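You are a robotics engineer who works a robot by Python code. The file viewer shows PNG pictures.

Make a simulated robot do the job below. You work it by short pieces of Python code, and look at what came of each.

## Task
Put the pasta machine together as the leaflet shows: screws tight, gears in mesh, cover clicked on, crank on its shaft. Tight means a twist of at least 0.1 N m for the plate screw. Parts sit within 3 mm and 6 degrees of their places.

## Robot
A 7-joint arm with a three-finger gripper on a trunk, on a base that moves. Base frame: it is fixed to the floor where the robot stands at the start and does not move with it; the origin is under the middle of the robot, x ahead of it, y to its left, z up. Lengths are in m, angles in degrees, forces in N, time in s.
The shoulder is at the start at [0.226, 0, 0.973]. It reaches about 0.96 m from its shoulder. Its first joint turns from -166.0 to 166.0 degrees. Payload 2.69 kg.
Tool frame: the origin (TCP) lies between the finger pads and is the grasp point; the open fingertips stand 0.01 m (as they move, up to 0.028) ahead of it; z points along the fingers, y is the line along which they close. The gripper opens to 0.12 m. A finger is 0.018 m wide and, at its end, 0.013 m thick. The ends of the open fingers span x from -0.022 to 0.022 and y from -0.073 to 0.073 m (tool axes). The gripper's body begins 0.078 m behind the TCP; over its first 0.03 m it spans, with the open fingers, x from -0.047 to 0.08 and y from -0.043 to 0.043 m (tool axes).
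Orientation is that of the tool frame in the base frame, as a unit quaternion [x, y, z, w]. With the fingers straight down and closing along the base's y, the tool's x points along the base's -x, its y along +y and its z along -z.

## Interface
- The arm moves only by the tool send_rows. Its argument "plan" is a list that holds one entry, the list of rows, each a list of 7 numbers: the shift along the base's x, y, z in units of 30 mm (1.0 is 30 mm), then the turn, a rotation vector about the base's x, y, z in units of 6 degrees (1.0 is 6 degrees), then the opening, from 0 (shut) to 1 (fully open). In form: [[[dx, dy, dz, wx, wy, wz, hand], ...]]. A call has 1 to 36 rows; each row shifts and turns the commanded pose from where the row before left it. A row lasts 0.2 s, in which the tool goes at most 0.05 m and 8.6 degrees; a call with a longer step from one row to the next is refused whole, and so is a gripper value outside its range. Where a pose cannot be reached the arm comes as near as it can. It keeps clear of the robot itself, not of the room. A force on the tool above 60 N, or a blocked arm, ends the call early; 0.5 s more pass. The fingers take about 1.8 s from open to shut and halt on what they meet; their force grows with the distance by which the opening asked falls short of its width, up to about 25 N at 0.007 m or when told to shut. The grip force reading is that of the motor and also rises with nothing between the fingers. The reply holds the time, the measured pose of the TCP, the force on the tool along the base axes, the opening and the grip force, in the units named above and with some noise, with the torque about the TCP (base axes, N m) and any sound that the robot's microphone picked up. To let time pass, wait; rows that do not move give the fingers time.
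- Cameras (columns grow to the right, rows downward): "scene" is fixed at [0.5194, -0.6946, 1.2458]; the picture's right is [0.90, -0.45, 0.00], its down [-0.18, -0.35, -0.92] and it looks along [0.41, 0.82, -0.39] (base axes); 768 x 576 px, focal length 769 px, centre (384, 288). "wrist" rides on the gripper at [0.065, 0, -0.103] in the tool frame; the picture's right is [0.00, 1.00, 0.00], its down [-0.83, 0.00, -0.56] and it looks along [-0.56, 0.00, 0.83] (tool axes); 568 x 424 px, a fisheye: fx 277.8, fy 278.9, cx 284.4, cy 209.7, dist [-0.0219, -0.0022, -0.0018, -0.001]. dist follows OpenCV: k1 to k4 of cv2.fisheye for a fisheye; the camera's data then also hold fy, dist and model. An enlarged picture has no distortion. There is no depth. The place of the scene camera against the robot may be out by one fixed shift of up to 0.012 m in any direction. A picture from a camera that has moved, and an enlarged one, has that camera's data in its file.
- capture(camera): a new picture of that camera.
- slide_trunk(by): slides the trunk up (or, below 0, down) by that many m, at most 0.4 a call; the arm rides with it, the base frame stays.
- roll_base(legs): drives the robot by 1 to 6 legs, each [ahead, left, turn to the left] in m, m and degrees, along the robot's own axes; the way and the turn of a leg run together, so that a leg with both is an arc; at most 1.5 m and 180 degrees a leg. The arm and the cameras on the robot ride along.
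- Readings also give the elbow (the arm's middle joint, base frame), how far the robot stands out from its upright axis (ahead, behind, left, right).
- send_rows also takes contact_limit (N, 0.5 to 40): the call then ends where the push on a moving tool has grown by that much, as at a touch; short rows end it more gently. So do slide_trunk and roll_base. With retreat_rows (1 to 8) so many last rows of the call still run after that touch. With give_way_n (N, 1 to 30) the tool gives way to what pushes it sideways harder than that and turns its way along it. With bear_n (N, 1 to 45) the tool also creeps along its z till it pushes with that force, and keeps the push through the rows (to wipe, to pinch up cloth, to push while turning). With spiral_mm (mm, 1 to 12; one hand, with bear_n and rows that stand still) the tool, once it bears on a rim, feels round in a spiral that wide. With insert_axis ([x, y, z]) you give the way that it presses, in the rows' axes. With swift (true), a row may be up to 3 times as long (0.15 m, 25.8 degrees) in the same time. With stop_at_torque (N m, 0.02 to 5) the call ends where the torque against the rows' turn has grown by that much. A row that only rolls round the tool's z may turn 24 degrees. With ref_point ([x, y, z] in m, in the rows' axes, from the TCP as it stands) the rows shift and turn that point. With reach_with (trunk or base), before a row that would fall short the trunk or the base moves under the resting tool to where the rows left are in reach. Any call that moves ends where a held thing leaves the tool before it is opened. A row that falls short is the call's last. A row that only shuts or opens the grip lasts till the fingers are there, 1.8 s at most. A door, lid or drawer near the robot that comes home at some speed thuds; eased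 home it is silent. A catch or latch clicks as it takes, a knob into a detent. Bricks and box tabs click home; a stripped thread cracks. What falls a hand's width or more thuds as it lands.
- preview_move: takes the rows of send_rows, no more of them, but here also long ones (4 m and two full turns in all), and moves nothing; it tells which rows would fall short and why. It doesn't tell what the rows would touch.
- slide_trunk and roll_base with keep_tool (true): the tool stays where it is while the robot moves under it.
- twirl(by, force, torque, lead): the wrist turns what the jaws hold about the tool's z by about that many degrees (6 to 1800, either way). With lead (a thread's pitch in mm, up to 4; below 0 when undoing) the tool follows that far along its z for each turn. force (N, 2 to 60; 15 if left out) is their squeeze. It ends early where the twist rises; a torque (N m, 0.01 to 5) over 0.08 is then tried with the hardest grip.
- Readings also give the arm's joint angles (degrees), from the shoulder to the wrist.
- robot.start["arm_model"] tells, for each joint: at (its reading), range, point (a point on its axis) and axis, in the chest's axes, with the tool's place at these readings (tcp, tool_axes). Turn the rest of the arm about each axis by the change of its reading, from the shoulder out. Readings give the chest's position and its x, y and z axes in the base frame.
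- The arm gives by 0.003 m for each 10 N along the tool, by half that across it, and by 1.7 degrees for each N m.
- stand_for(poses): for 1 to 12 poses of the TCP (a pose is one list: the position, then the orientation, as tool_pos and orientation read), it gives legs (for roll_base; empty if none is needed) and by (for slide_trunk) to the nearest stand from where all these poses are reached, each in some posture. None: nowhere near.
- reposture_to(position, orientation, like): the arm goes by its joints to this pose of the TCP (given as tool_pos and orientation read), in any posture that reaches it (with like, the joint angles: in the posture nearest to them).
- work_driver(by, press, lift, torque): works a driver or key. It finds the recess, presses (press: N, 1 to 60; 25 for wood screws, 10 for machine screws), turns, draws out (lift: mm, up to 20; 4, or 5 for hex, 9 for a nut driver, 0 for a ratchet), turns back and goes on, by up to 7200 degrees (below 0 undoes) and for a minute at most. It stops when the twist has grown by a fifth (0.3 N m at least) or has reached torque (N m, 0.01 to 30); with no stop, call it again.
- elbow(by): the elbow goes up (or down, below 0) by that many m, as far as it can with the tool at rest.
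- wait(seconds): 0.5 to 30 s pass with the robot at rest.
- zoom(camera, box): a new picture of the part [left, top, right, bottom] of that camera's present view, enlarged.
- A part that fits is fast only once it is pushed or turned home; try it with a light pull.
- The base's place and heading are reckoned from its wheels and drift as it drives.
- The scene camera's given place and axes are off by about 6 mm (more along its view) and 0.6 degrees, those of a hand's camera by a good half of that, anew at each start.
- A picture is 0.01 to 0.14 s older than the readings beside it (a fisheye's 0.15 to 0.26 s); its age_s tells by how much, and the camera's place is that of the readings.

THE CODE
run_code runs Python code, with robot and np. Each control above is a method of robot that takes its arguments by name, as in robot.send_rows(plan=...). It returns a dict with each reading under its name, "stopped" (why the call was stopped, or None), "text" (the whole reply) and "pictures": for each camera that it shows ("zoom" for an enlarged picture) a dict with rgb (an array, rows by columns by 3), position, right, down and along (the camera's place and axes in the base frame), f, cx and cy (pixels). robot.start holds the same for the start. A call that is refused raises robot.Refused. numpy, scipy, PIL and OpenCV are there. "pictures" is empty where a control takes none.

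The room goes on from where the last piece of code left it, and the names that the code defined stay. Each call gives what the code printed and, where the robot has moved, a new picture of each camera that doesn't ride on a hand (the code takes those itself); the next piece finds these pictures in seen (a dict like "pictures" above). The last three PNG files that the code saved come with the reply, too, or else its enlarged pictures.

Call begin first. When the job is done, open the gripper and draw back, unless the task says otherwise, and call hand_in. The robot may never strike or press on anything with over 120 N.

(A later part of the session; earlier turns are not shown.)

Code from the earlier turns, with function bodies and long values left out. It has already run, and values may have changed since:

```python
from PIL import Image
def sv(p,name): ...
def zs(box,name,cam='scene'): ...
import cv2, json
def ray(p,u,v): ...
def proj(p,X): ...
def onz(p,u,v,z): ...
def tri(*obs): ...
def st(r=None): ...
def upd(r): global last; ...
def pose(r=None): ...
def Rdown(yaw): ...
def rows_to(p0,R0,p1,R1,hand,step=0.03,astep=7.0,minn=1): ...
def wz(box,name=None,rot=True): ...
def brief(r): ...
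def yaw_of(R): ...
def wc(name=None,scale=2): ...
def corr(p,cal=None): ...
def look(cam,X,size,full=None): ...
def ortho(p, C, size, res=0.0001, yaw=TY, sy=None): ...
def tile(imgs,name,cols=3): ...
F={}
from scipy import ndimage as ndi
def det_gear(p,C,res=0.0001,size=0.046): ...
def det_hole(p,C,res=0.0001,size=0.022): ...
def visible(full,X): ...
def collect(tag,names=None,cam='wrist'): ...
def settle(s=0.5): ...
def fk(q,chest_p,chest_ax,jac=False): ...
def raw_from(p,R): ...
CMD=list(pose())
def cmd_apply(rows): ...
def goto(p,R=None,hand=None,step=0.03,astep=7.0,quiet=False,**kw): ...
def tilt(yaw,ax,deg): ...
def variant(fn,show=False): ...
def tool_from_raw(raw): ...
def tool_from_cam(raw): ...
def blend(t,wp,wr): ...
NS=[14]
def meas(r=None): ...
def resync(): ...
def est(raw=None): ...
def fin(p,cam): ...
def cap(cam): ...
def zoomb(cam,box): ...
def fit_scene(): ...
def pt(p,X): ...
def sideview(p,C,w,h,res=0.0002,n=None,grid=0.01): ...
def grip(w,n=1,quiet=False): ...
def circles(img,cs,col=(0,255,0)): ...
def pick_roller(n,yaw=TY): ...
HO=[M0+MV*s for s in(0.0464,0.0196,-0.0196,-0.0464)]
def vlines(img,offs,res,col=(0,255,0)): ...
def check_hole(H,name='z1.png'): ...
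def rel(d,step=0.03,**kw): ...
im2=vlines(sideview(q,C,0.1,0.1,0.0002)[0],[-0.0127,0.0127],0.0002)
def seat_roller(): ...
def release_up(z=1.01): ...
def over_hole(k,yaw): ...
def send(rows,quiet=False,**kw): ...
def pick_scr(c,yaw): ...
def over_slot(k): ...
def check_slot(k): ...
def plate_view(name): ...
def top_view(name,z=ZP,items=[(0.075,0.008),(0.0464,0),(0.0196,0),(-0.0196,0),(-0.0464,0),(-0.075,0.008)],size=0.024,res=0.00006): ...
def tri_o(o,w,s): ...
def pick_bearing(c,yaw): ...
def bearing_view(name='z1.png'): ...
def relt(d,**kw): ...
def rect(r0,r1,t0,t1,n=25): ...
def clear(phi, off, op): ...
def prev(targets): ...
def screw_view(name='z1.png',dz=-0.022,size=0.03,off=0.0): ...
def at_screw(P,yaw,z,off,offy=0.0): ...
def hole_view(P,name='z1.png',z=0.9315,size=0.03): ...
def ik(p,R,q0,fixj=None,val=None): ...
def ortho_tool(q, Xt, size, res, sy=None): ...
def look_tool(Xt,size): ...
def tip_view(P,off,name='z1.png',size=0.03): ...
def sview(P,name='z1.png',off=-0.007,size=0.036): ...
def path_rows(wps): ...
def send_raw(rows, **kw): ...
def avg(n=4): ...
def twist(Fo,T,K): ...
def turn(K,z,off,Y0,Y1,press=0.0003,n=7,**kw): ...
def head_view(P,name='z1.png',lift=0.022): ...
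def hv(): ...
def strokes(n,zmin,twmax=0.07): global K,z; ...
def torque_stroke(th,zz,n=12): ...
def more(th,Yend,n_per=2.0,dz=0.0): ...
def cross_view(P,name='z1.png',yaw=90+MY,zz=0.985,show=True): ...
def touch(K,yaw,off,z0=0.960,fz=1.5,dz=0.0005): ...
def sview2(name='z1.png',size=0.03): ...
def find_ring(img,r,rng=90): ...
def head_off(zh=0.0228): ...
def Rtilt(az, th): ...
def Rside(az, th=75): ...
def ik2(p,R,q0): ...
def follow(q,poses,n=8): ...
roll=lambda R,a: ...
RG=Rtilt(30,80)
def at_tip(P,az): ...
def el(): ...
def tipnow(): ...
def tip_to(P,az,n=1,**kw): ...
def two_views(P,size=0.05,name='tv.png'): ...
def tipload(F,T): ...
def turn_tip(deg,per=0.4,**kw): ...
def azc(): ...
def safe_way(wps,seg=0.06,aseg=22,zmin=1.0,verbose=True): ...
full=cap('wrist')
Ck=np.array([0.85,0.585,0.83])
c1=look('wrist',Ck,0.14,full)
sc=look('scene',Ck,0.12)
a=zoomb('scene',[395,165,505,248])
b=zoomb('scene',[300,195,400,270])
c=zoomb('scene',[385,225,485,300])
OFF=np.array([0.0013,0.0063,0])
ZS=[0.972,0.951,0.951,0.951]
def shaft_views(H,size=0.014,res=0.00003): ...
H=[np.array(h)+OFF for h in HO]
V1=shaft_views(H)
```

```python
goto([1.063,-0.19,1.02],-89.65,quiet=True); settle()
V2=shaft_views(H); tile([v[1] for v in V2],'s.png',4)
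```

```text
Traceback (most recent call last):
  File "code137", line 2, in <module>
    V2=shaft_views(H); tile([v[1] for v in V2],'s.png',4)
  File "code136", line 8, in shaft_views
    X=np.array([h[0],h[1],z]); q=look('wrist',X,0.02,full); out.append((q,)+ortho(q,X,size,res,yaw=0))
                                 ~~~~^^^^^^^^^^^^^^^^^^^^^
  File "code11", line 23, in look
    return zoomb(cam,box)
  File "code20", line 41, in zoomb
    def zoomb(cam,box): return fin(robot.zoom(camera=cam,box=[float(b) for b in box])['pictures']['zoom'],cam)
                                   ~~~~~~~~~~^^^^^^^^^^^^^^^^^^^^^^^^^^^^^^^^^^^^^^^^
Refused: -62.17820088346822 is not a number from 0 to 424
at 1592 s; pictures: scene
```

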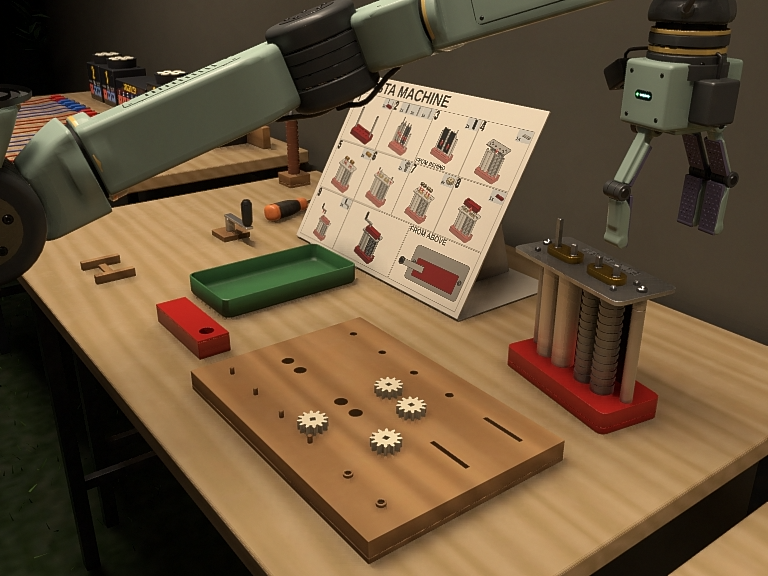

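```python
def shaft_views(H,idx=range(4),size=0.014,res=0.00003):
    full=cap('wrist'); out=[]
    for i in idx:
        X=np.array([H[i][0],H[i][1],ZS[i]]); q=look('wrist',X,0.02,full); out.append((q,)+ortho(q,X,size,res,yaw=0))
    return out
V2=shaft_views(H,[2,3])
goto([1.063,-0.05,1.02],-89.65,quiet=True); settle()
V3=shaft_views(H,[0,1])
tile([v[1] for v in V3+V2],'s.png',4)
```

```text
at 1594 s; pictures: scene, s.png
```

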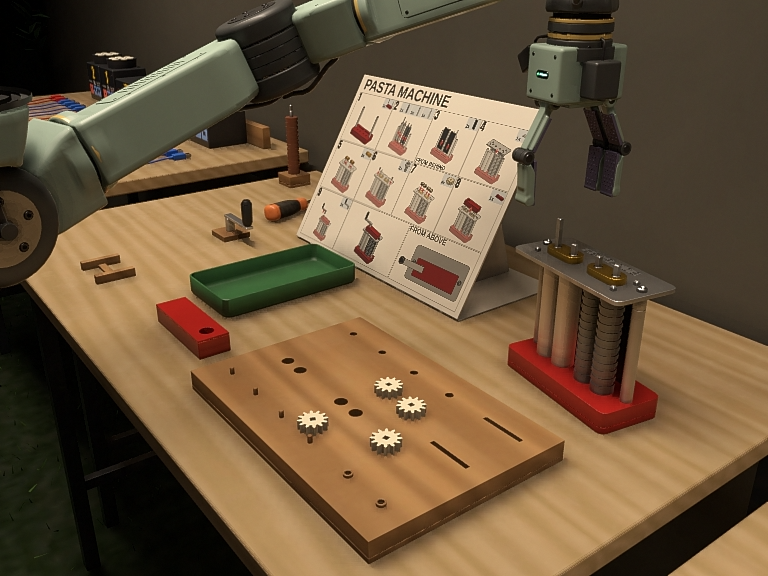

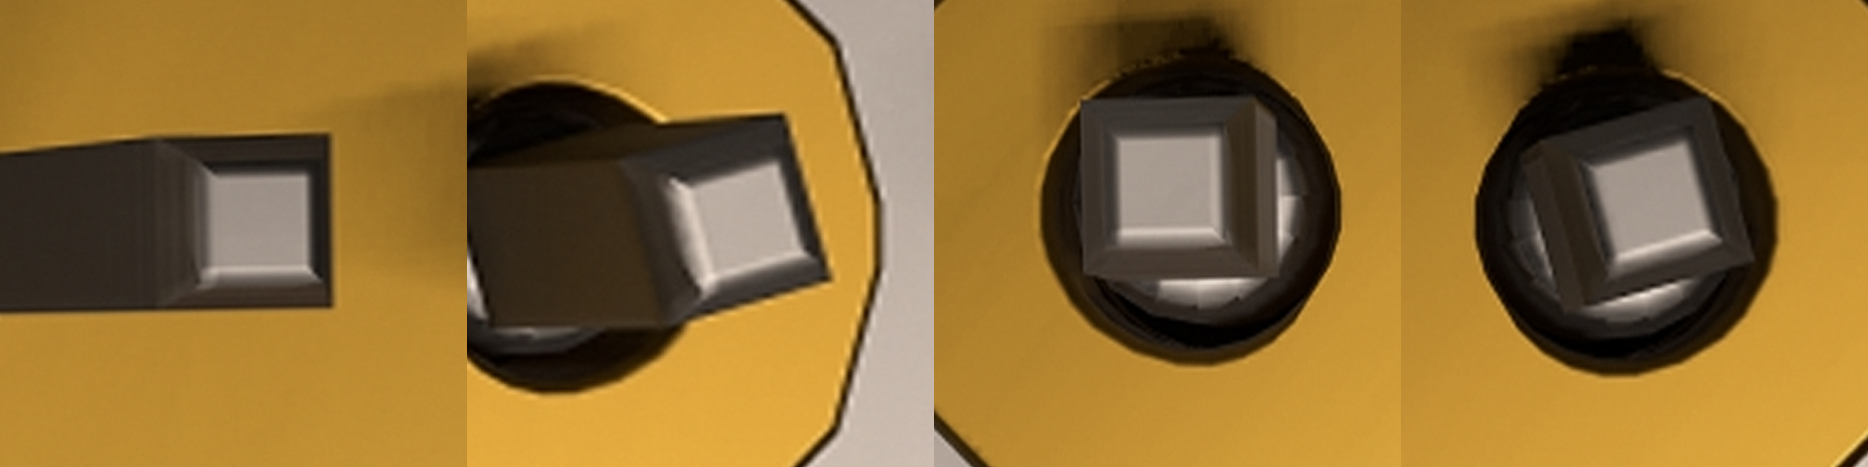

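```python
def tri_o(*obs):
    return tri(*[(v[0],*proj(v[0],v[2](j,i))) for v,j,i in obs])
px1=[(237,211),(255,209),(262,210),(280,224)]; px2=[(257,221),(275,218),(234,185),(249,197)]
HS=[]
for i in range(4):
    X,e=tri_o((V1[i],*px1[i]),((V3+V2)[i],*px2[i])); HS.append(X); print(X,e)
print(np.diff(np.array(HS),axis=0)*1000)
SA=[0.5,15.5,1.0,15.0]
ok=safe_way([([0.95,-0.10,1.02],-89.65),([0.83,-0.145,0.92],-89.65)],seg=0.1)
settle()
full=cap('wrist'); GV={}
for k in ('g1','g2','g3','g4'):
    C=np.array([F[k][0],F[k][1],0.814])+OFF
    try:
        q=look('wrist',C,0.05,full); d=det_gear(q,C); GV[k]=(q,d); print(k,d[0],d[1])
    except Exception as e: print(k,e)
tile([GV[k][1][2] for k in GV if GV[k][1]],'g.png',4); wc('w.png')
```

```text
[ 1.0634 -0.0481  0.9734] [0.15, 0.15]
[ 1.0637 -0.0752  0.9526] [0.13, 0.13]
[ 1.0644 -0.1141  0.9529] [0.37, 0.37]
[ 1.0641 -0.141   0.9531] [0.4, 0.4]
[[  0.2365 -27.0894 -20.8086]
 [  0.6975 -38.928    0.3637]
 [ -0.2305 -26.9218   0.2151]]
[ 0.95 -0.1   1.02] (array([0.8109, 0.2133, 1.1441]), [-19.7, 108.2, 71.4, 95.0, -110.4, -105.9, 17.9]) tip [ 0.951 -0.266  0.964]
[ 0.83   -0.1451  0.92  ] (array([0.8219, 0.2106, 1.1141]), [-18.7, 103.6, 76.5, 119.8, -108.6, -94.5, -4.3]) tip [ 0.831 -0.311  0.864]
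g1 [ 0.8576 -0.0439  0.814 ] 373.58000000000004
g2 [ 0.8601 -0.0872  0.814 ] 520.5799999999999
g3 [ 0.8106 -0.1285  0.814 ] 521.74
g4 [ 0.7595 -0.067   0.814 ] 521.2400000000001
at 1600 s; pictures: scene, g.png, w.png
```

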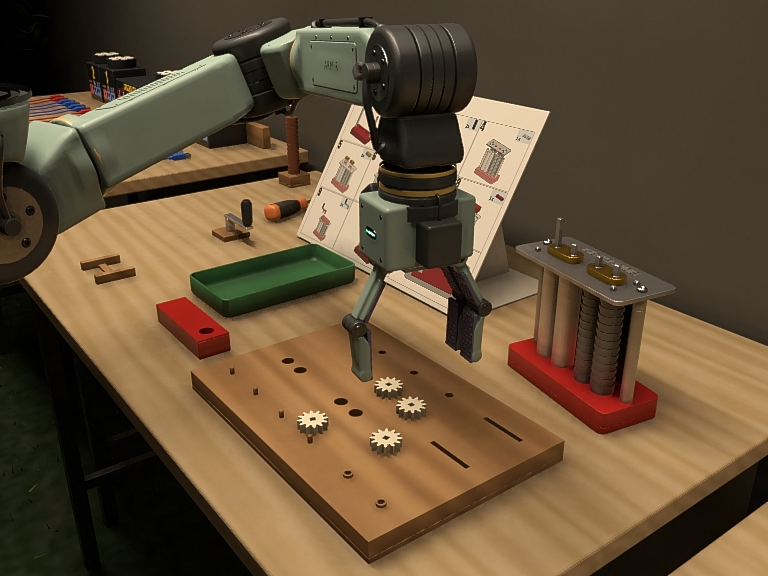

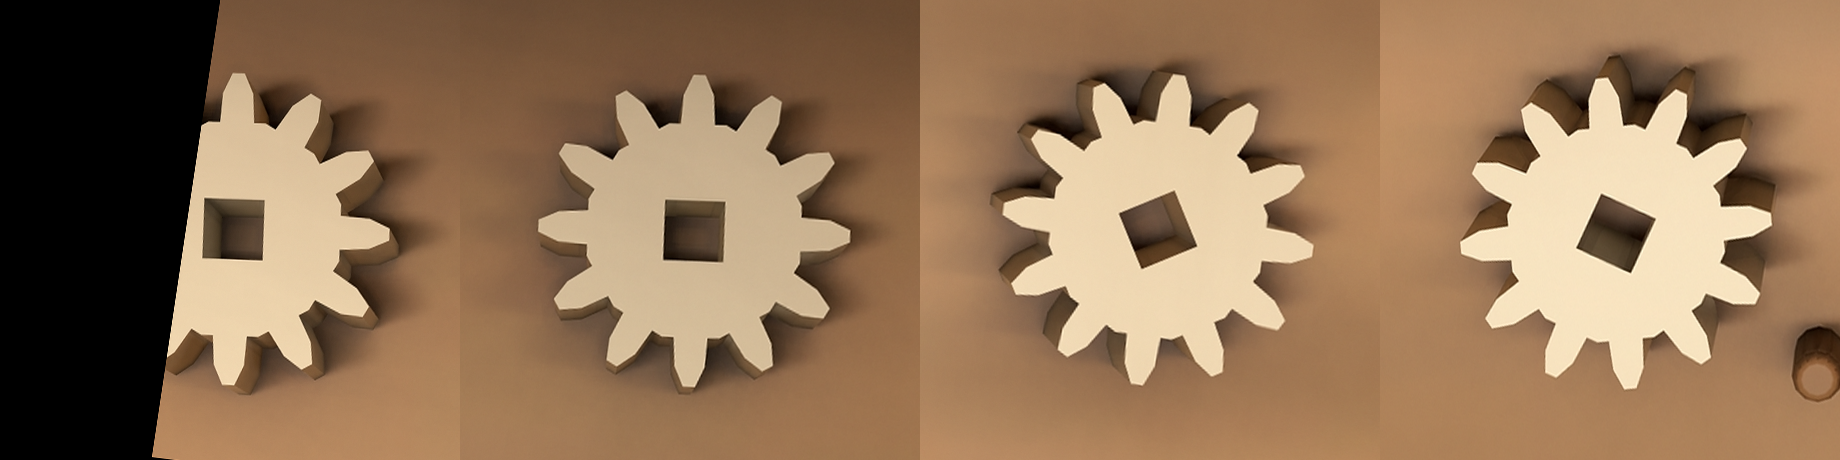

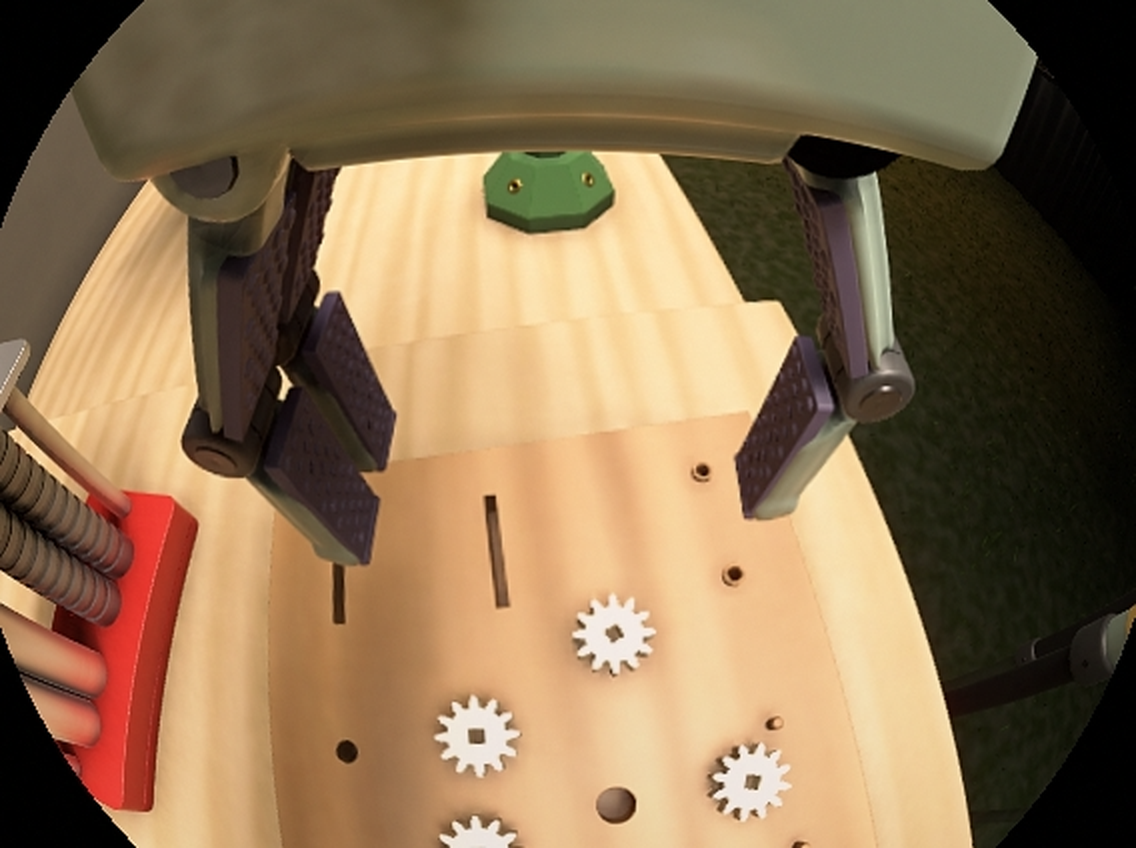

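```python
def gear_fit(img,res):
    # centre and tooth phase from the bright top face, square angle from its hole; picture up = yaw axis
    b=cv2.GaussianBlur(img[...,2].astype(np.float32),(0,0),1.0)
    th=np.percentile(b,92)*0.80
    lab,n=ndi.label(b>th); k=np.argmax(np.bincount(lab.ravel())[1:])+1
    m0=lab==k; m=ndi.binary_fill_holes(m0); hole=m&~m0
    lab,n=ndi.label(hole); hole=lab==np.argmax(np.bincount(lab.ravel())[1:])+1
    cs,_=cv2.findContours(hole.astype(np.uint8),cv2.RETR_EXTERNAL,cv2.CHAIN_APPROX_NONE)
    (cj,ci),(a,b_),ang=cv2.minAreaRect(max(cs,key=len))
    ii,jj=np.nonzero(m); u=-(ii-ci); v=-(jj-cj); r_=np.hypot(u,v)*res; t=np.arctan2(v,u); s=(r_>0.0115)&(r_<0.016)
    ph=np.degrees(np.angle(np.exp(12j*t[s]).sum()))/12
    sq=(-ang+45)%90-45; sq2=ph+30*np.round((sq-ph)/30)
    return (cj,ci),(round((a+1)*res*1000,2),round((b_+1)*res*1000,2)),round(sq,1),round(sq2,1),ndi.center_of_mass(m)[::-1]
def see_gear(C):
    q=look('wrist',C,0.05); img,back=ortho(q,C,0.04,0.00008,yaw=0); f=gear_fit(img,0.00008)
    return back(*f[0]),f[3],f,img
G={'g1':np.array([0.8574,-0.0407,0.814]),'g2':np.array([0.8601,-0.0872,0.814]),'g3':np.array([0.8106,-0.1285,0.814]),'g4':np.array([0.7595,-0.067,0.814])}
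GA={'g1':7.7,'g2':7.5,'g3':32,'g4':-15.5}
def hover_gear(k,kk):
    yaw=-90+GA[k]+30*kk; R=Rdown(yaw); P=G[k]-R.apply([0,0.00055,0])
    ok=safe_way([([P[0],P[1],0.90],R)],seg=0.1,aseg=30,verbose=False); grip(0.040,4,quiet=True)
    goto([P[0],P[1],0.852],R,quiet=True); settle()
    X,a,f,img=see_gear(G[k]); print(k,X,a,f[1:4]); G[k]=X; GA[k]=a
    p_,R_=est(); print('gear in tool',R_.inv().apply(X-p_)*1000, 'yaw',yaw_of(R_))
    return img
img=hover_gear('g1',0); Image.fromarray(img).save('g.png'); wc('w.png')
```

```text
g1 [ 0.8578 -0.0417  0.814 ] 7.6 ((6.17, 6.14), 7.5, np.float64(7.6))
gear in tool [-1.5643  0.2767 35.5816] yaw -82.52957999039661
at 1604 s; pictures: scene, g.png, w.png
```

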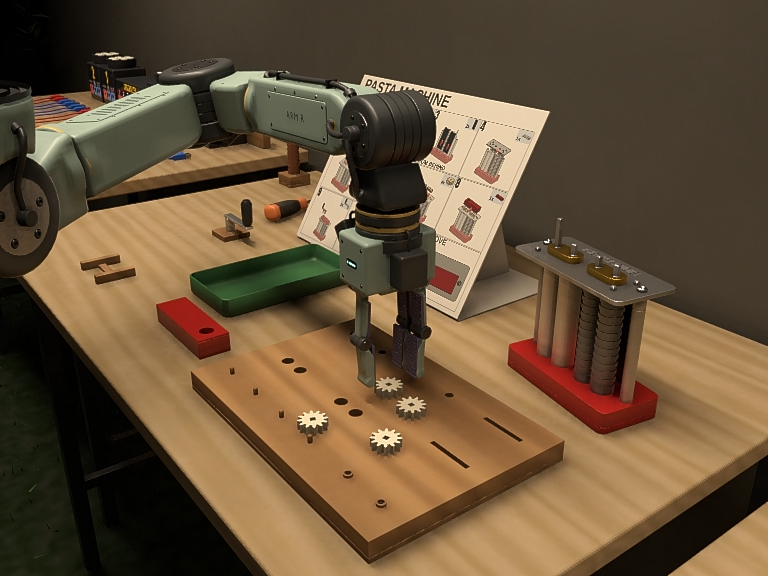

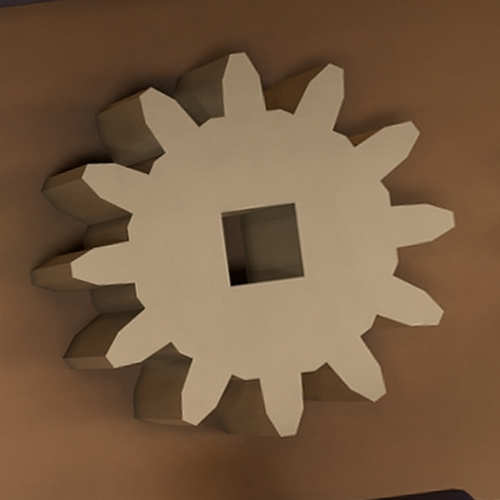

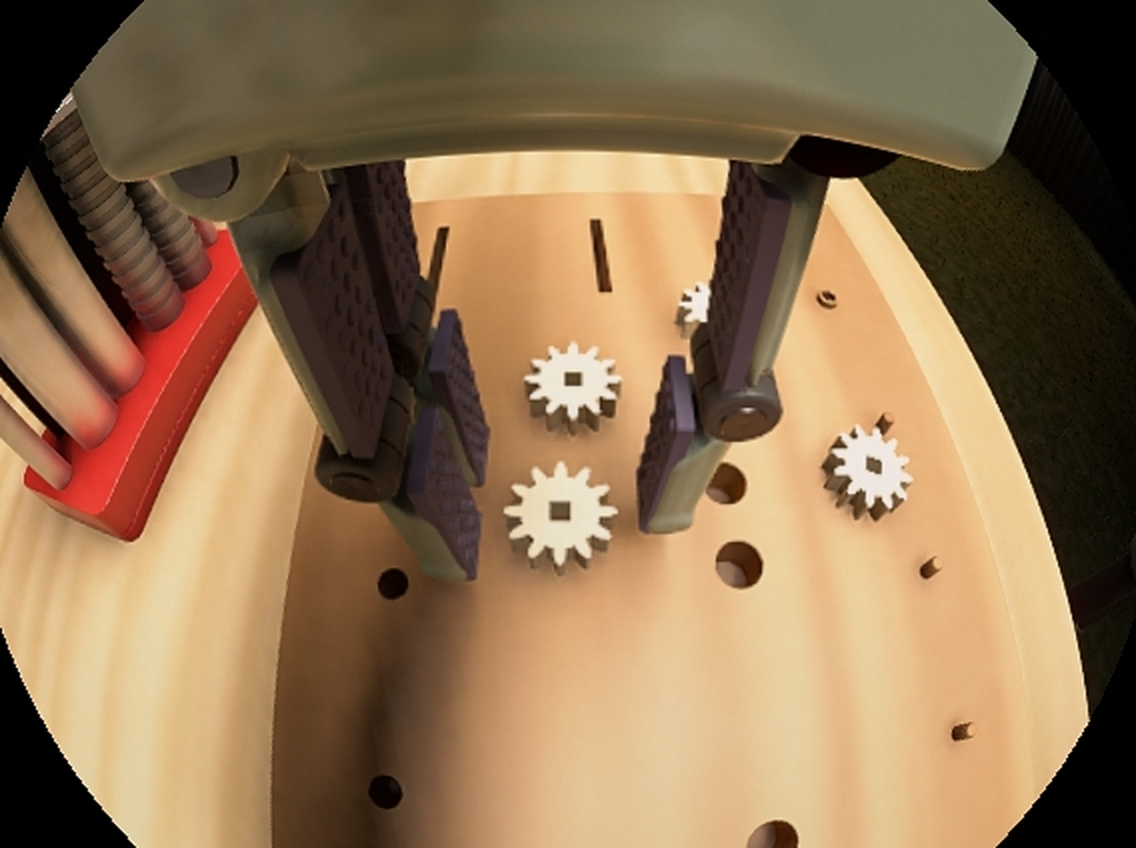

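```python
print(CMD[0],meas()[0],NS)
def take_gear(k,feel=True):
    p_,R_=est(); d=G[k]-R_.apply([0,0.00055,0])-p_; d[2]=0
    rel(d,quiet=True)
    rel([0,0,0.838-p_[2]],step=0.005,quiet=True,contact_limit=4)
    r=rel([0,0,-0.009],step=0.001,contact_limit=3,quiet=True); print('touch at',meas()[0])
    rel([0,0,0.0022],quiet=True)
    grip(0.033,2,quiet=True); grip(0.0,2); 
    print(avg(1))
    rel([0,0,0.006],step=0.002,quiet=True); rel([0,0,0.05],step=0.02); settle()
def gear_in_hand(zt=0.0205):
    q=look_tool([0,0,zt],0.05); img,back=ortho_tool(q,np.array([0,0,zt]),0.04,0.00008); f=gear_fit(img,0.00008)
    return back(*f[0]),f,img
take_gear('g1')
Xg,f,img=gear_in_hand(); print(Xg*1000,f); Image.fromarray(img).save('g.png')
p_,R_=est(); sv(look('scene',p_+R_.apply([0,0,0.025]),0.06),'s.png')
```

```text
[ 0.8569 -0.0407  0.8519] [ 0.8573 -0.0401  0.8496] [25]
!! off cmd by [ 0.2892  0.7237 -3.7371]
t 1609.0 pos [ 0.857  -0.0438  0.8326] yaw -82.5 F [-0.2, -0.2, 0.4] T [0.06, -0.03, 0.03] w 0.0395 ff 0.1 | stops so far: 1 ; stopped in row 10: the force on the tool changed by as much as was asked; the commanded pose now lies on the row's line, as far along as the tool got
touch at [ 0.8567 -0.0423  0.8307]
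t 1611.3 pos [ 0.8572 -0.0436  0.8352] yaw -82.5 F [-0.3, 0.7, 0.2] T [-0.01, -0.02, -0.01] w 0.0292 ff 24.8 | mean force: [0.26, 0.08, 0.21] ; stops so far: 1
(array([-0.02,  0.44,  0.27]), array([-0.01,  0.01,  0.01]))
t 1613.9 pos [ 0.8569 -0.042   0.8914] yaw -82.5 F [0.3, 1.1, 0.0] T [0.0, 0.02, -0.01] w 0.0292 ff 24.9 | stops so far: 1
[ 0.2   0.84 20.5 ] ((239.0, 252.0), (6.16, 6.16), 0.0, np.float64(0.3), (np.float64(261.1507227937789), np.float64(212.2762739377454)))
at 1614 s; pictures: scene, g.png, s.png
```

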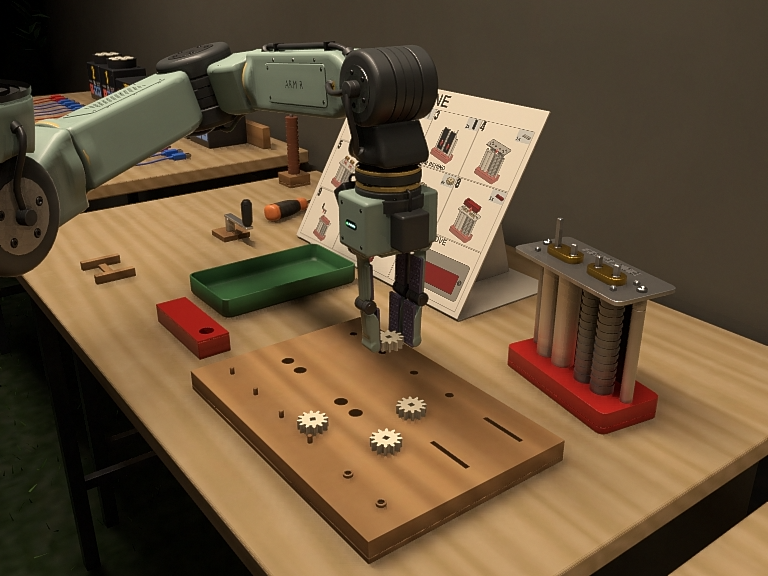

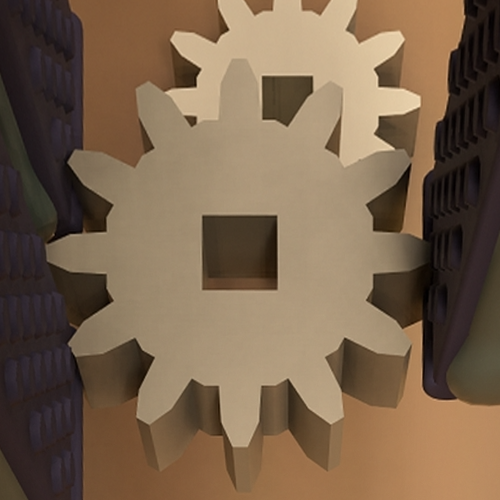

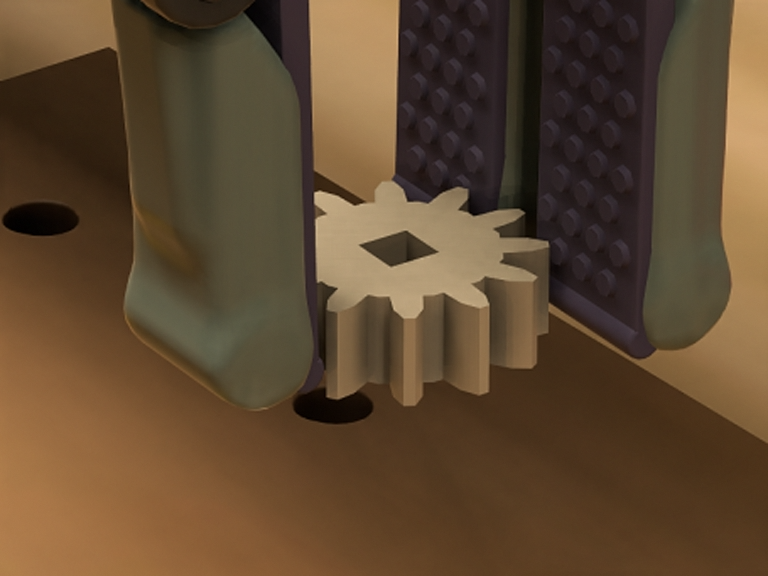

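```python
def over_shaft(i,kk,Xg,ga,h=0.038):
    R=Rdown(-90+SA[i]+30*kk-ga); P=HS[i]+np.array([0,0,h+0.010])-R.apply(Xg)
    zt=max(P[2],1.03)
    ok=safe_way([([CMD[0][0],CMD[0][1],0.97],CMD[1]),([0.96,P[1],zt],R),([P[0],P[1],zt],R),(P,R)],seg=0.1,aseg=30,verbose=False); settle()
    return P,R
def aim_view(i,Xg):
    full=cap('wrist'); q=look('wrist',HS[i],0.02,full); p_,R_=q['tool']
    Gc=p_+R_.apply(Xg); Gc=Gc+R_.apply([0,0,1])*(Gc[2]-HS[i][2])   # gear axis at the shaft top's height
    Gv=np.array([*(p_+R_.apply(Xg))[:2],HS[i][2]])                  # straight down
    img,back=ortho(q,Gv,0.014,0.00003,yaw=0)
    cv2.drawMarker(img,(233,233),(0,255,0),cv2.MARKER_CROSS,30,1)
    print('tilt',np.degrees(R_.apply([0,0,1])[:2]),'Gv-HS',(Gv-HS[i])*1000)
    return img,back,Gv
P,R=over_shaft(0,0,Xg,0.3); print(el())
img,back,Gv=aim_view(0,Xg); Xg2,f,im2=gear_in_hand(); print(Xg2*1000,f[1:4])
tile([img,im2],'g.png',2)
```

```text
(array([0.8225, 0.1866, 1.1481]), [-14.5, 108.6, 74.8, 69.4, -102.9, -110.2, 40.0])
tilt [0.0355 0.0932] Gv-HS [ 0.0533 -0.3553  0.    ]
Traceback (most recent call last):
  File "code142", line 15, in <module>
    img,back,Gv=aim_view(0,Xg); Xg2,f,im2=gear_in_hand(); print(Xg2*1000,f[1:4])
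                                          ~~~~~~~~~~~~^^
  File "code141", line 12, in gear_in_hand
    q=look_tool([0,0,zt],0.05); img,back=ortho_tool(q,np.array([0,0,zt]),0.04,0.00008); f=gear_fit(img,0.00008)
                                                                                          ~~~~~~~~^^^^^^^^^^^^^
  File "code140", line 7, in gear_fit
    lab,n=ndi.label(hole); hole=lab==np.argmax(np.bincount(lab.ravel())[1:])+1
                                     ~~~~~~~~~^^^^^^^^^^^^^^^^^^^^^^^^^^^^^^
ValueError: attempt to get argmax of an empty sequence
at 1620 s; pictures: scene, 2482_zoom.png, 2484_zoom.png
```

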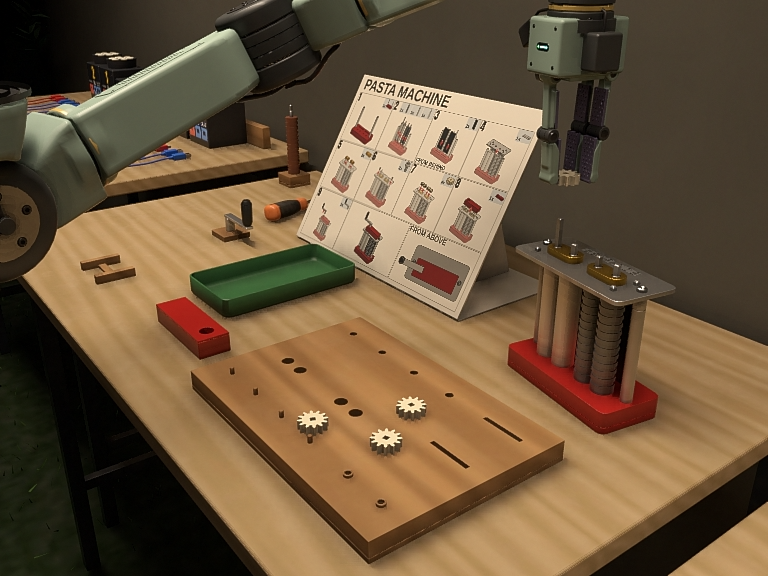

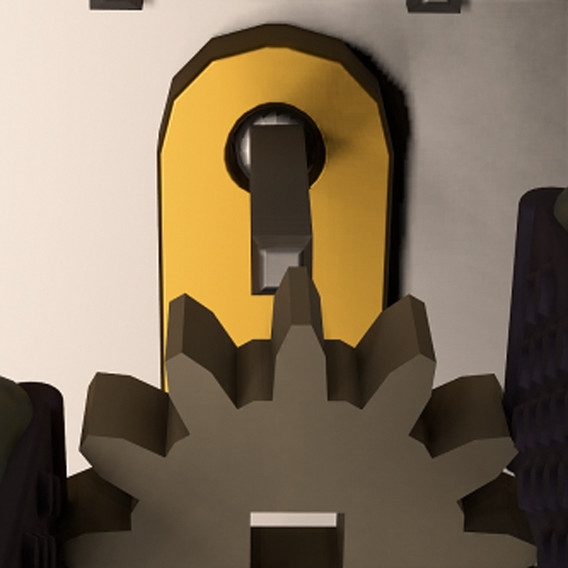

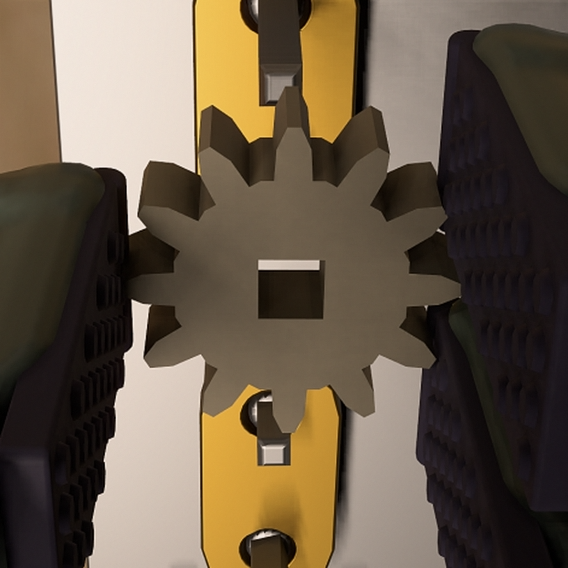

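```python
def hand_img(Xg):
    q=look_tool(Xg,0.05); im,back=ortho_tool(q,Xg,0.014,0.00003); cv2.drawMarker(im,(233,233),(0,255,0),cv2.MARKER_CROSS,30,1); return im
tile([img,hand_img(Xg)],'g.png',2)
```

```text
at 1620 s; pictures: g.png
```

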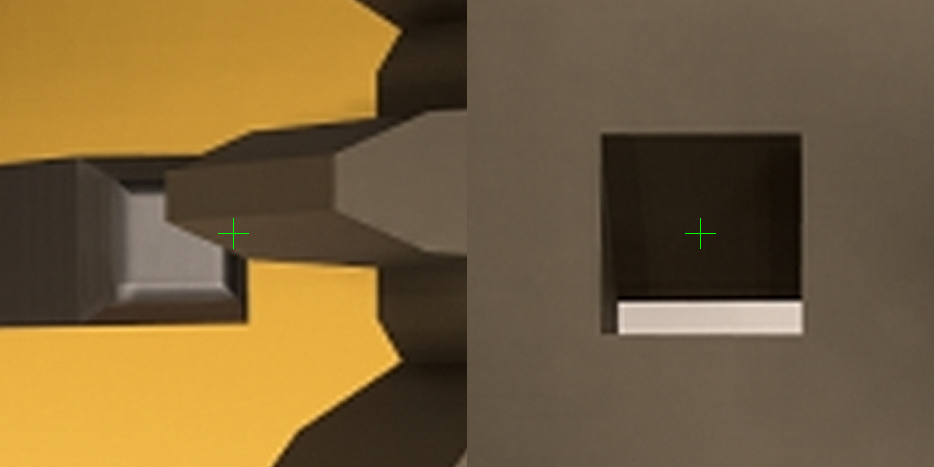

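```python
rel([-0.0002,0.0013,0],quiet=True)
rel([0,0,-0.034],step=0.008,contact_limit=3); settle()
def side_check(i,Xg):
    p_,R_=est(); Gc=p_+R_.apply(Xg)
    q=look('scene',np.array([*HS[i][:2],HS[i][2]+0.002]),0.05)
    C=np.array([HS[i][0],HS[i][1],HS[i][2]])-OFF
    img,back=sideview(q,C,0.04,0.05,0.00007); cv2.line(img,(img.shape[1]//2,0),(img.shape[1]//2,img.shape[0]),(0,255,0),1)
    return img
im=side_check(0,Xg)
q=look_tool(Xg,0.05); im2,_=ortho_tool(q,Xg,0.04,0.00006)
tile([im,im2],'g.png',2)
```

```text
t 1622.3 pos [ 1.0641 -0.0469  1.0083] yaw -90.0 F [0.1, 1.5, 0.7] T [-0.01, 0.02, 0.01] w 0.0292 ff 24.9 | stops so far: 1
at 1623 s; pictures: scene, g.png
```

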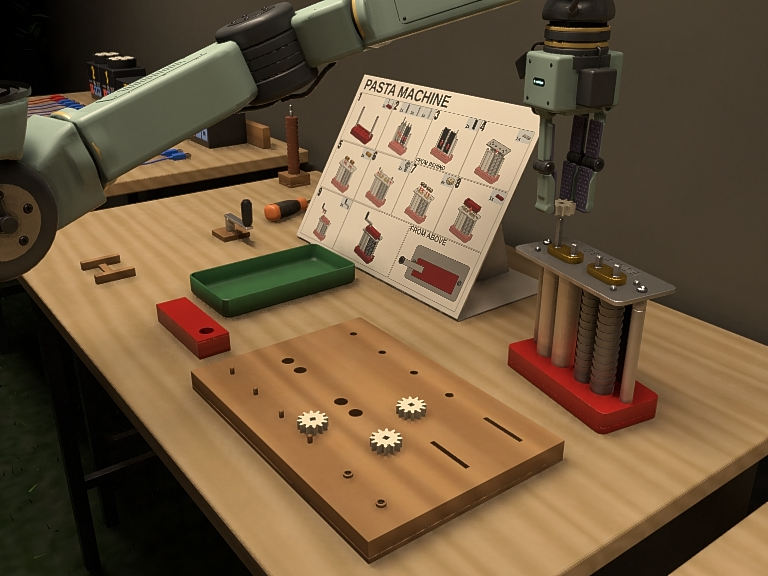

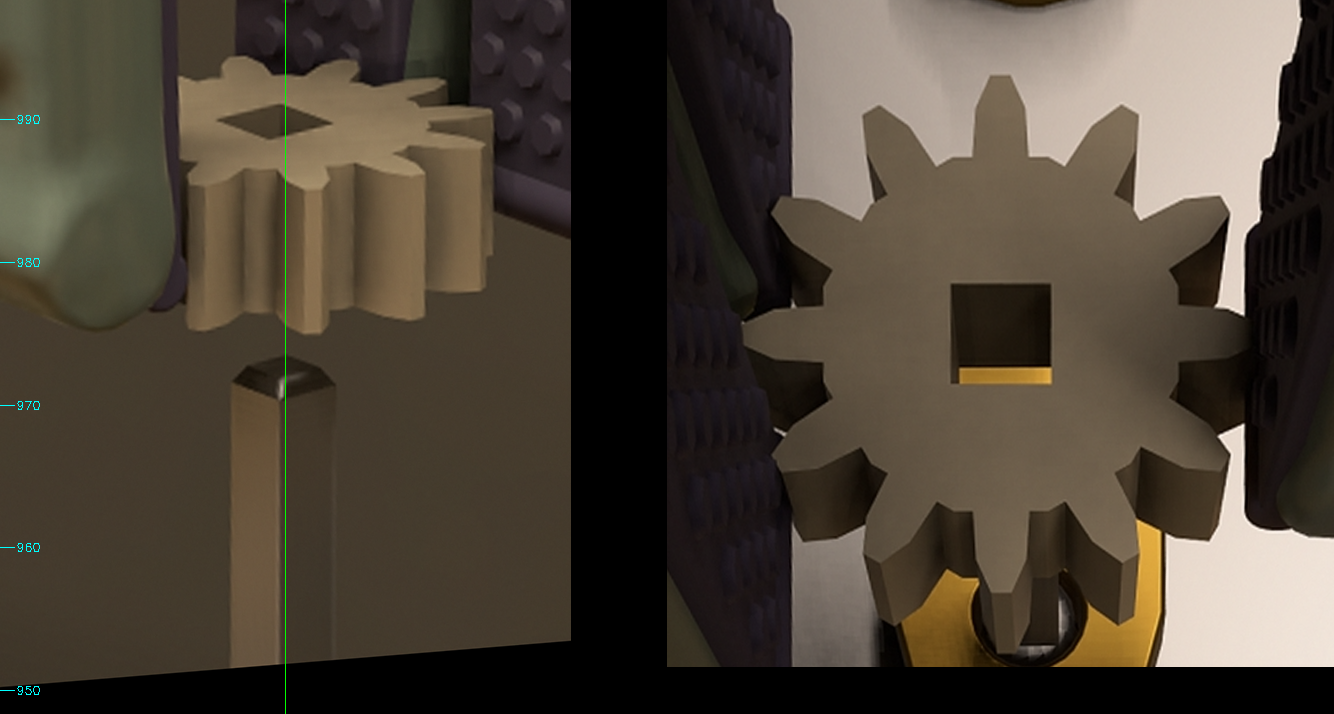

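```python
rel([0.0001,-0.0008,0],quiet=True)
z0=CMD[0][2]
r=rel([0,0,-0.013],step=0.001,contact_limit=2.5); print((CMD[0][2]-z0)*1000, avg(2))
if not r['stopped']:
    r=rel([0,0,-0.032],step=0.002,contact_limit=3.5); print((CMD[0][2]-z0)*1000, avg(2))
settle()
q=look('scene',np.array([*HS[0][:2],0.955])-OFF,0.06); q2=look_tool(Xg,0.05); im2,_=ortho_tool(q2,Xg,0.04,0.00007)
tile([q['rgb'],im2],'g.png',2)
```

```text
t 1626.5 pos [ 1.0635 -0.0496  0.9973] yaw -90.0 F [-0.3, 0.7, 0.3] T [0.02, 0.0, -0.02] w 0.0292 ff 25.1 | stops so far: 1
-12.999999999999456 (array([-0.165, -0.005, -0.155]), array([-0.005, -0.005, -0.03 ]))
t 1631.4 pos [ 1.0636 -0.0484  0.9696] yaw -90.0 F [-0.1, -0.4, 0.1] T [-0.03, -0.02, -0.01] w 0.0292 ff 24.9 | stops so far: 1 ; stopped in row 17: the force on the tool changed by as much as was asked; the commanded pose now lies on the row's line, as far along as the tool got
-38.85591872391658 (array([ 0.13 , -0.08 ,  0.175]), array([-0.015,  0.005,  0.01 ]))
at 1633 s; pictures: scene, g.png
```

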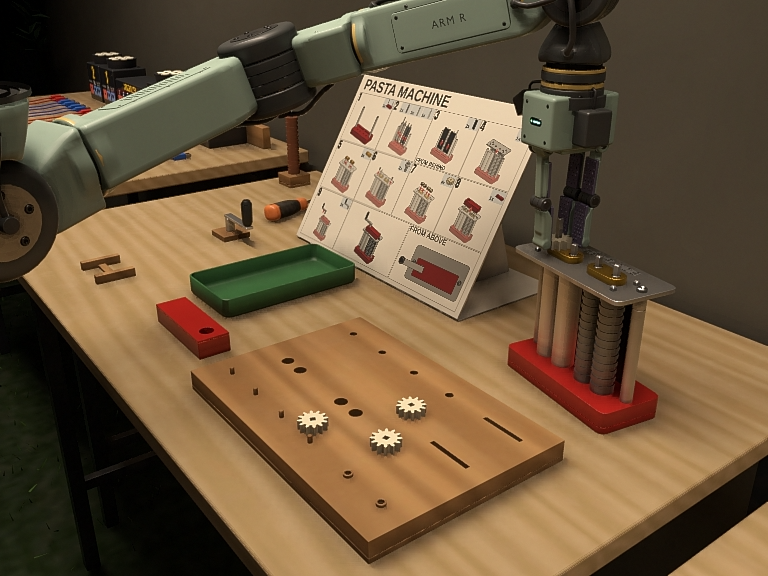

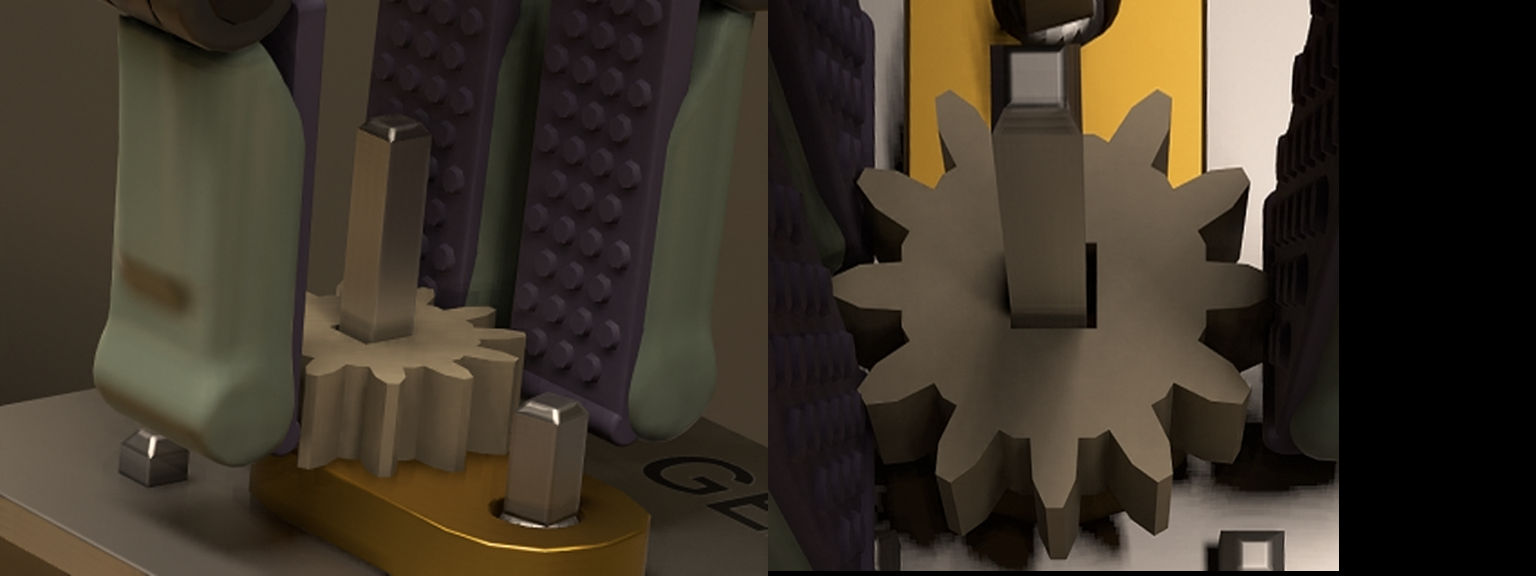

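```python
r=rel([0,0,-0.004],step=0.0007,contact_limit=5); print((CMD[0][2]-z0)*1000)
rel([0,0,0.0003],quiet=True)
grip(0.037,3,quiet=True)
rel([0,0,0.012],step=0.004,quiet=True,contact_limit=3); rel([0,0,0.048],step=0.02); settle()
def mview(name='m.png'):
    q=look('scene',np.array([1.062,-0.1006,0.948]),0.11); sv(q,name)
    return q
q=look('scene',np.array([*HS[0][:2],0.95])-OFF,0.05)
im,back=sideview(q,np.array([*HS[0][:2],0.952])-OFF,0.05,0.046,0.00008); 
q2=look('wrist',np.array([*HS[0][:2],0.95]),0.06); im2,_=ortho(q2,np.array([HS[0][0],HS[0][1]-0.005,0.95]),0.05,0.00009,yaw=0)
tile([im,im2],'g.png',2)
```

```text
t 1634.5 pos [ 1.0635 -0.0484  0.9696] yaw -90.0 F [0.2, -0.7, 0.7] T [0.01, 0.0, -0.01] w 0.0292 ff 24.8 | stops so far: 1 ; stopped in row 5: the force on the tool changed by as much as was asked; the commanded pose now lies on the row's line, as far along as the tool got
-38.94127140146031
t 1638.1 pos [ 1.0628 -0.0484  1.0305] yaw -90.0 F [0.8, 0.0, -0.2] T [-0.01, 0.02, 0.0] w 0.037 ff 0.1 | stops so far: 1
at 1639 s; pictures: scene, g.png
```

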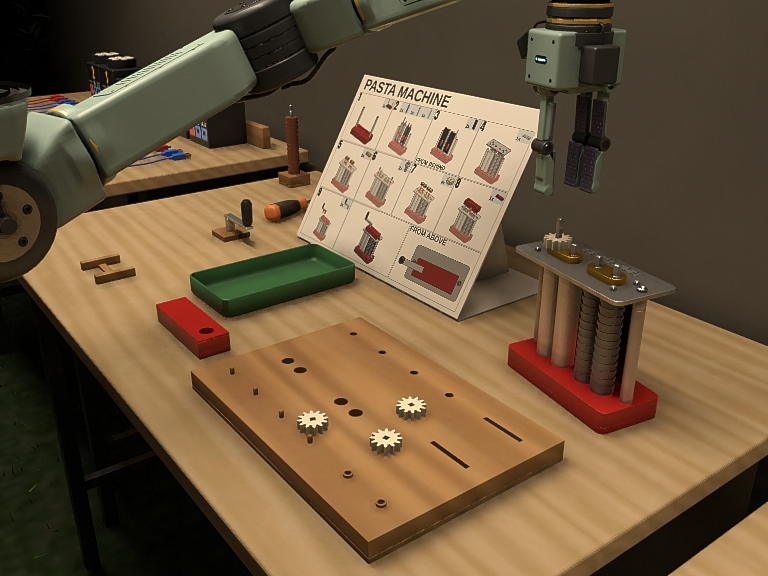

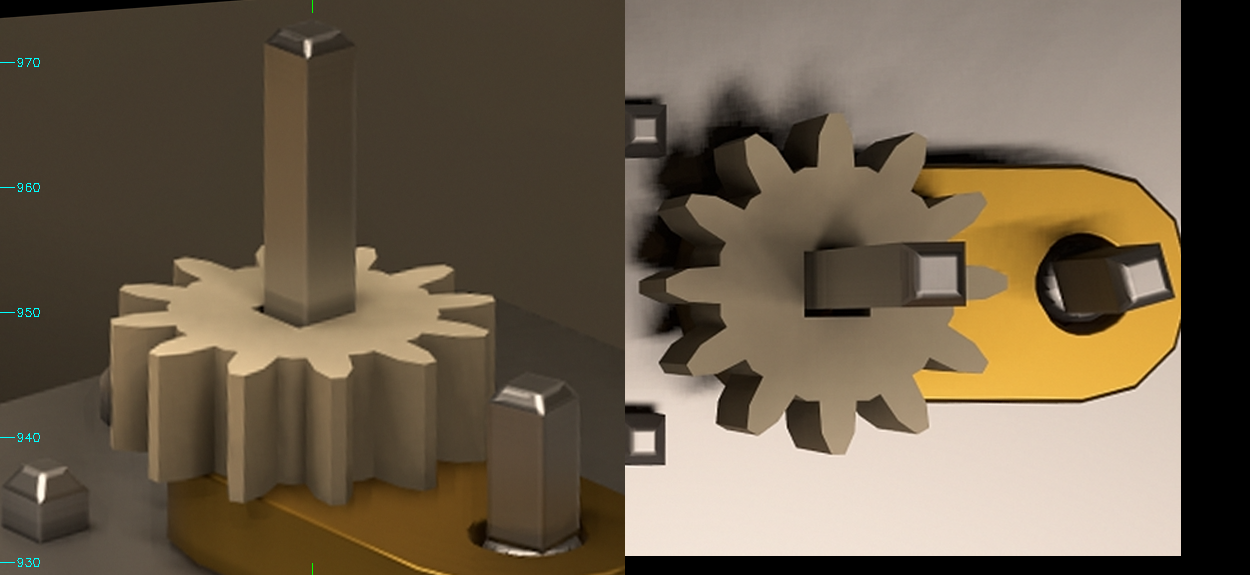

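```python
for h in HS: h[2]-=0.0004
safe_way([([0.96,-0.08,1.02],-89.65)],seg=0.12,verbose=False)
img=hover_gear('g3',-1)
take_gear('g3')
Xg,f,img2=gear_in_hand(0.0193); print(Xg*1000,f[1:4]); tile([img,img2],'g.png',2)
```

```text
g3 [ 0.8109 -0.1286  0.814 ] 31.8 ((6.17, 6.16), 31.8, np.float64(31.8))
gear in tool [ 0.1335  0.8707 37.624 ] yaw -87.91665323971507
t 1648.4 pos [ 0.8113 -0.1293  0.833 ] yaw -87.9 F [-0.2, 0.0, 0.3] T [0.01, 0.0, -0.01] w 0.04 ff 0.3 | stops so far: 1 ; stopped in row 10: the force on the tool changed by as much as was asked; the commanded pose now lies on the row's line, as far along as the tool got
touch at [ 0.8109 -0.1284  0.8319]
t 1650.6 pos [ 0.8107 -0.1284  0.8335] yaw -87.9 F [-0.8, 0.3, 0.2] T [0.01, 0.01, 0.04] w 0.0292 ff 24.2 | mean force: [0.06, -0.29, 0.33] ; stops so far: 1
(array([ 0.02, -0.2 ,  0.  ]), array([ 0.  , -0.03,  0.01]))
t 1653.3 pos [ 0.8125 -0.1271  0.8916] yaw -87.9 F [-0.5, 0.6, -1.0] T [-0.04, -0.03, -0.01] w 0.0292 ff 24.6 | stops so far: 1
[-0.7149  0.7557 19.3   ] ((6.14, 6.14), 29.6, np.float64(29.9))
at 1654 s; pictures: scene, g.png
```

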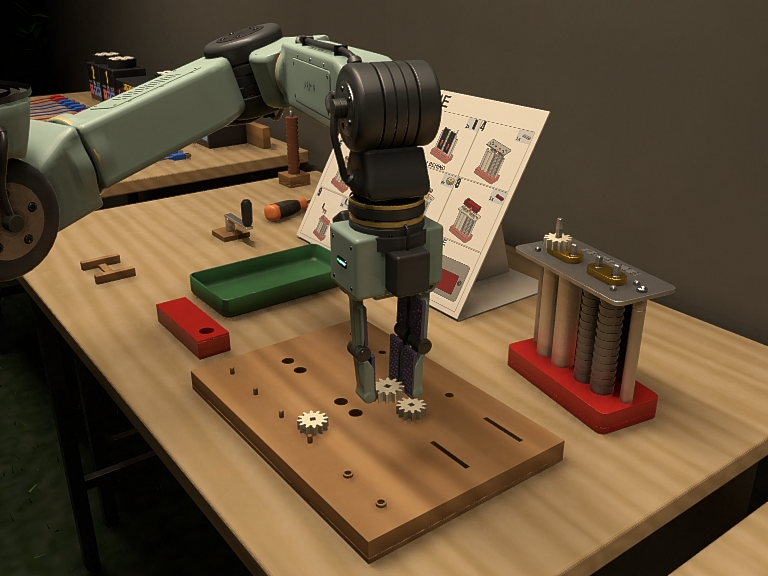

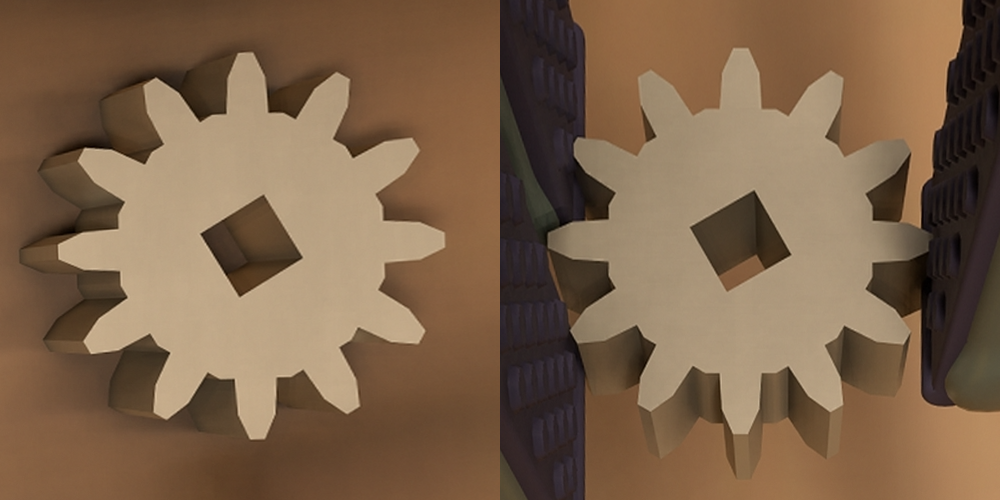

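```python
P,R=over_shaft(1,0,Xg,29.9,h=0.044); print(el())
img,back,Gv=aim_view(1,Xg)
tile([img,hand_img(Xg)],'g.png',2)
```

```text
(array([0.8268, 0.1684, 1.1429]), [-12.1, 108.1, 77.1, 69.7, -103.3, -107.9, 52.1])
tilt [-0.0874  0.0235] Gv-HS [-0.3184 -0.2842  0.    ]
at 1660 s; pictures: scene, g.png
```

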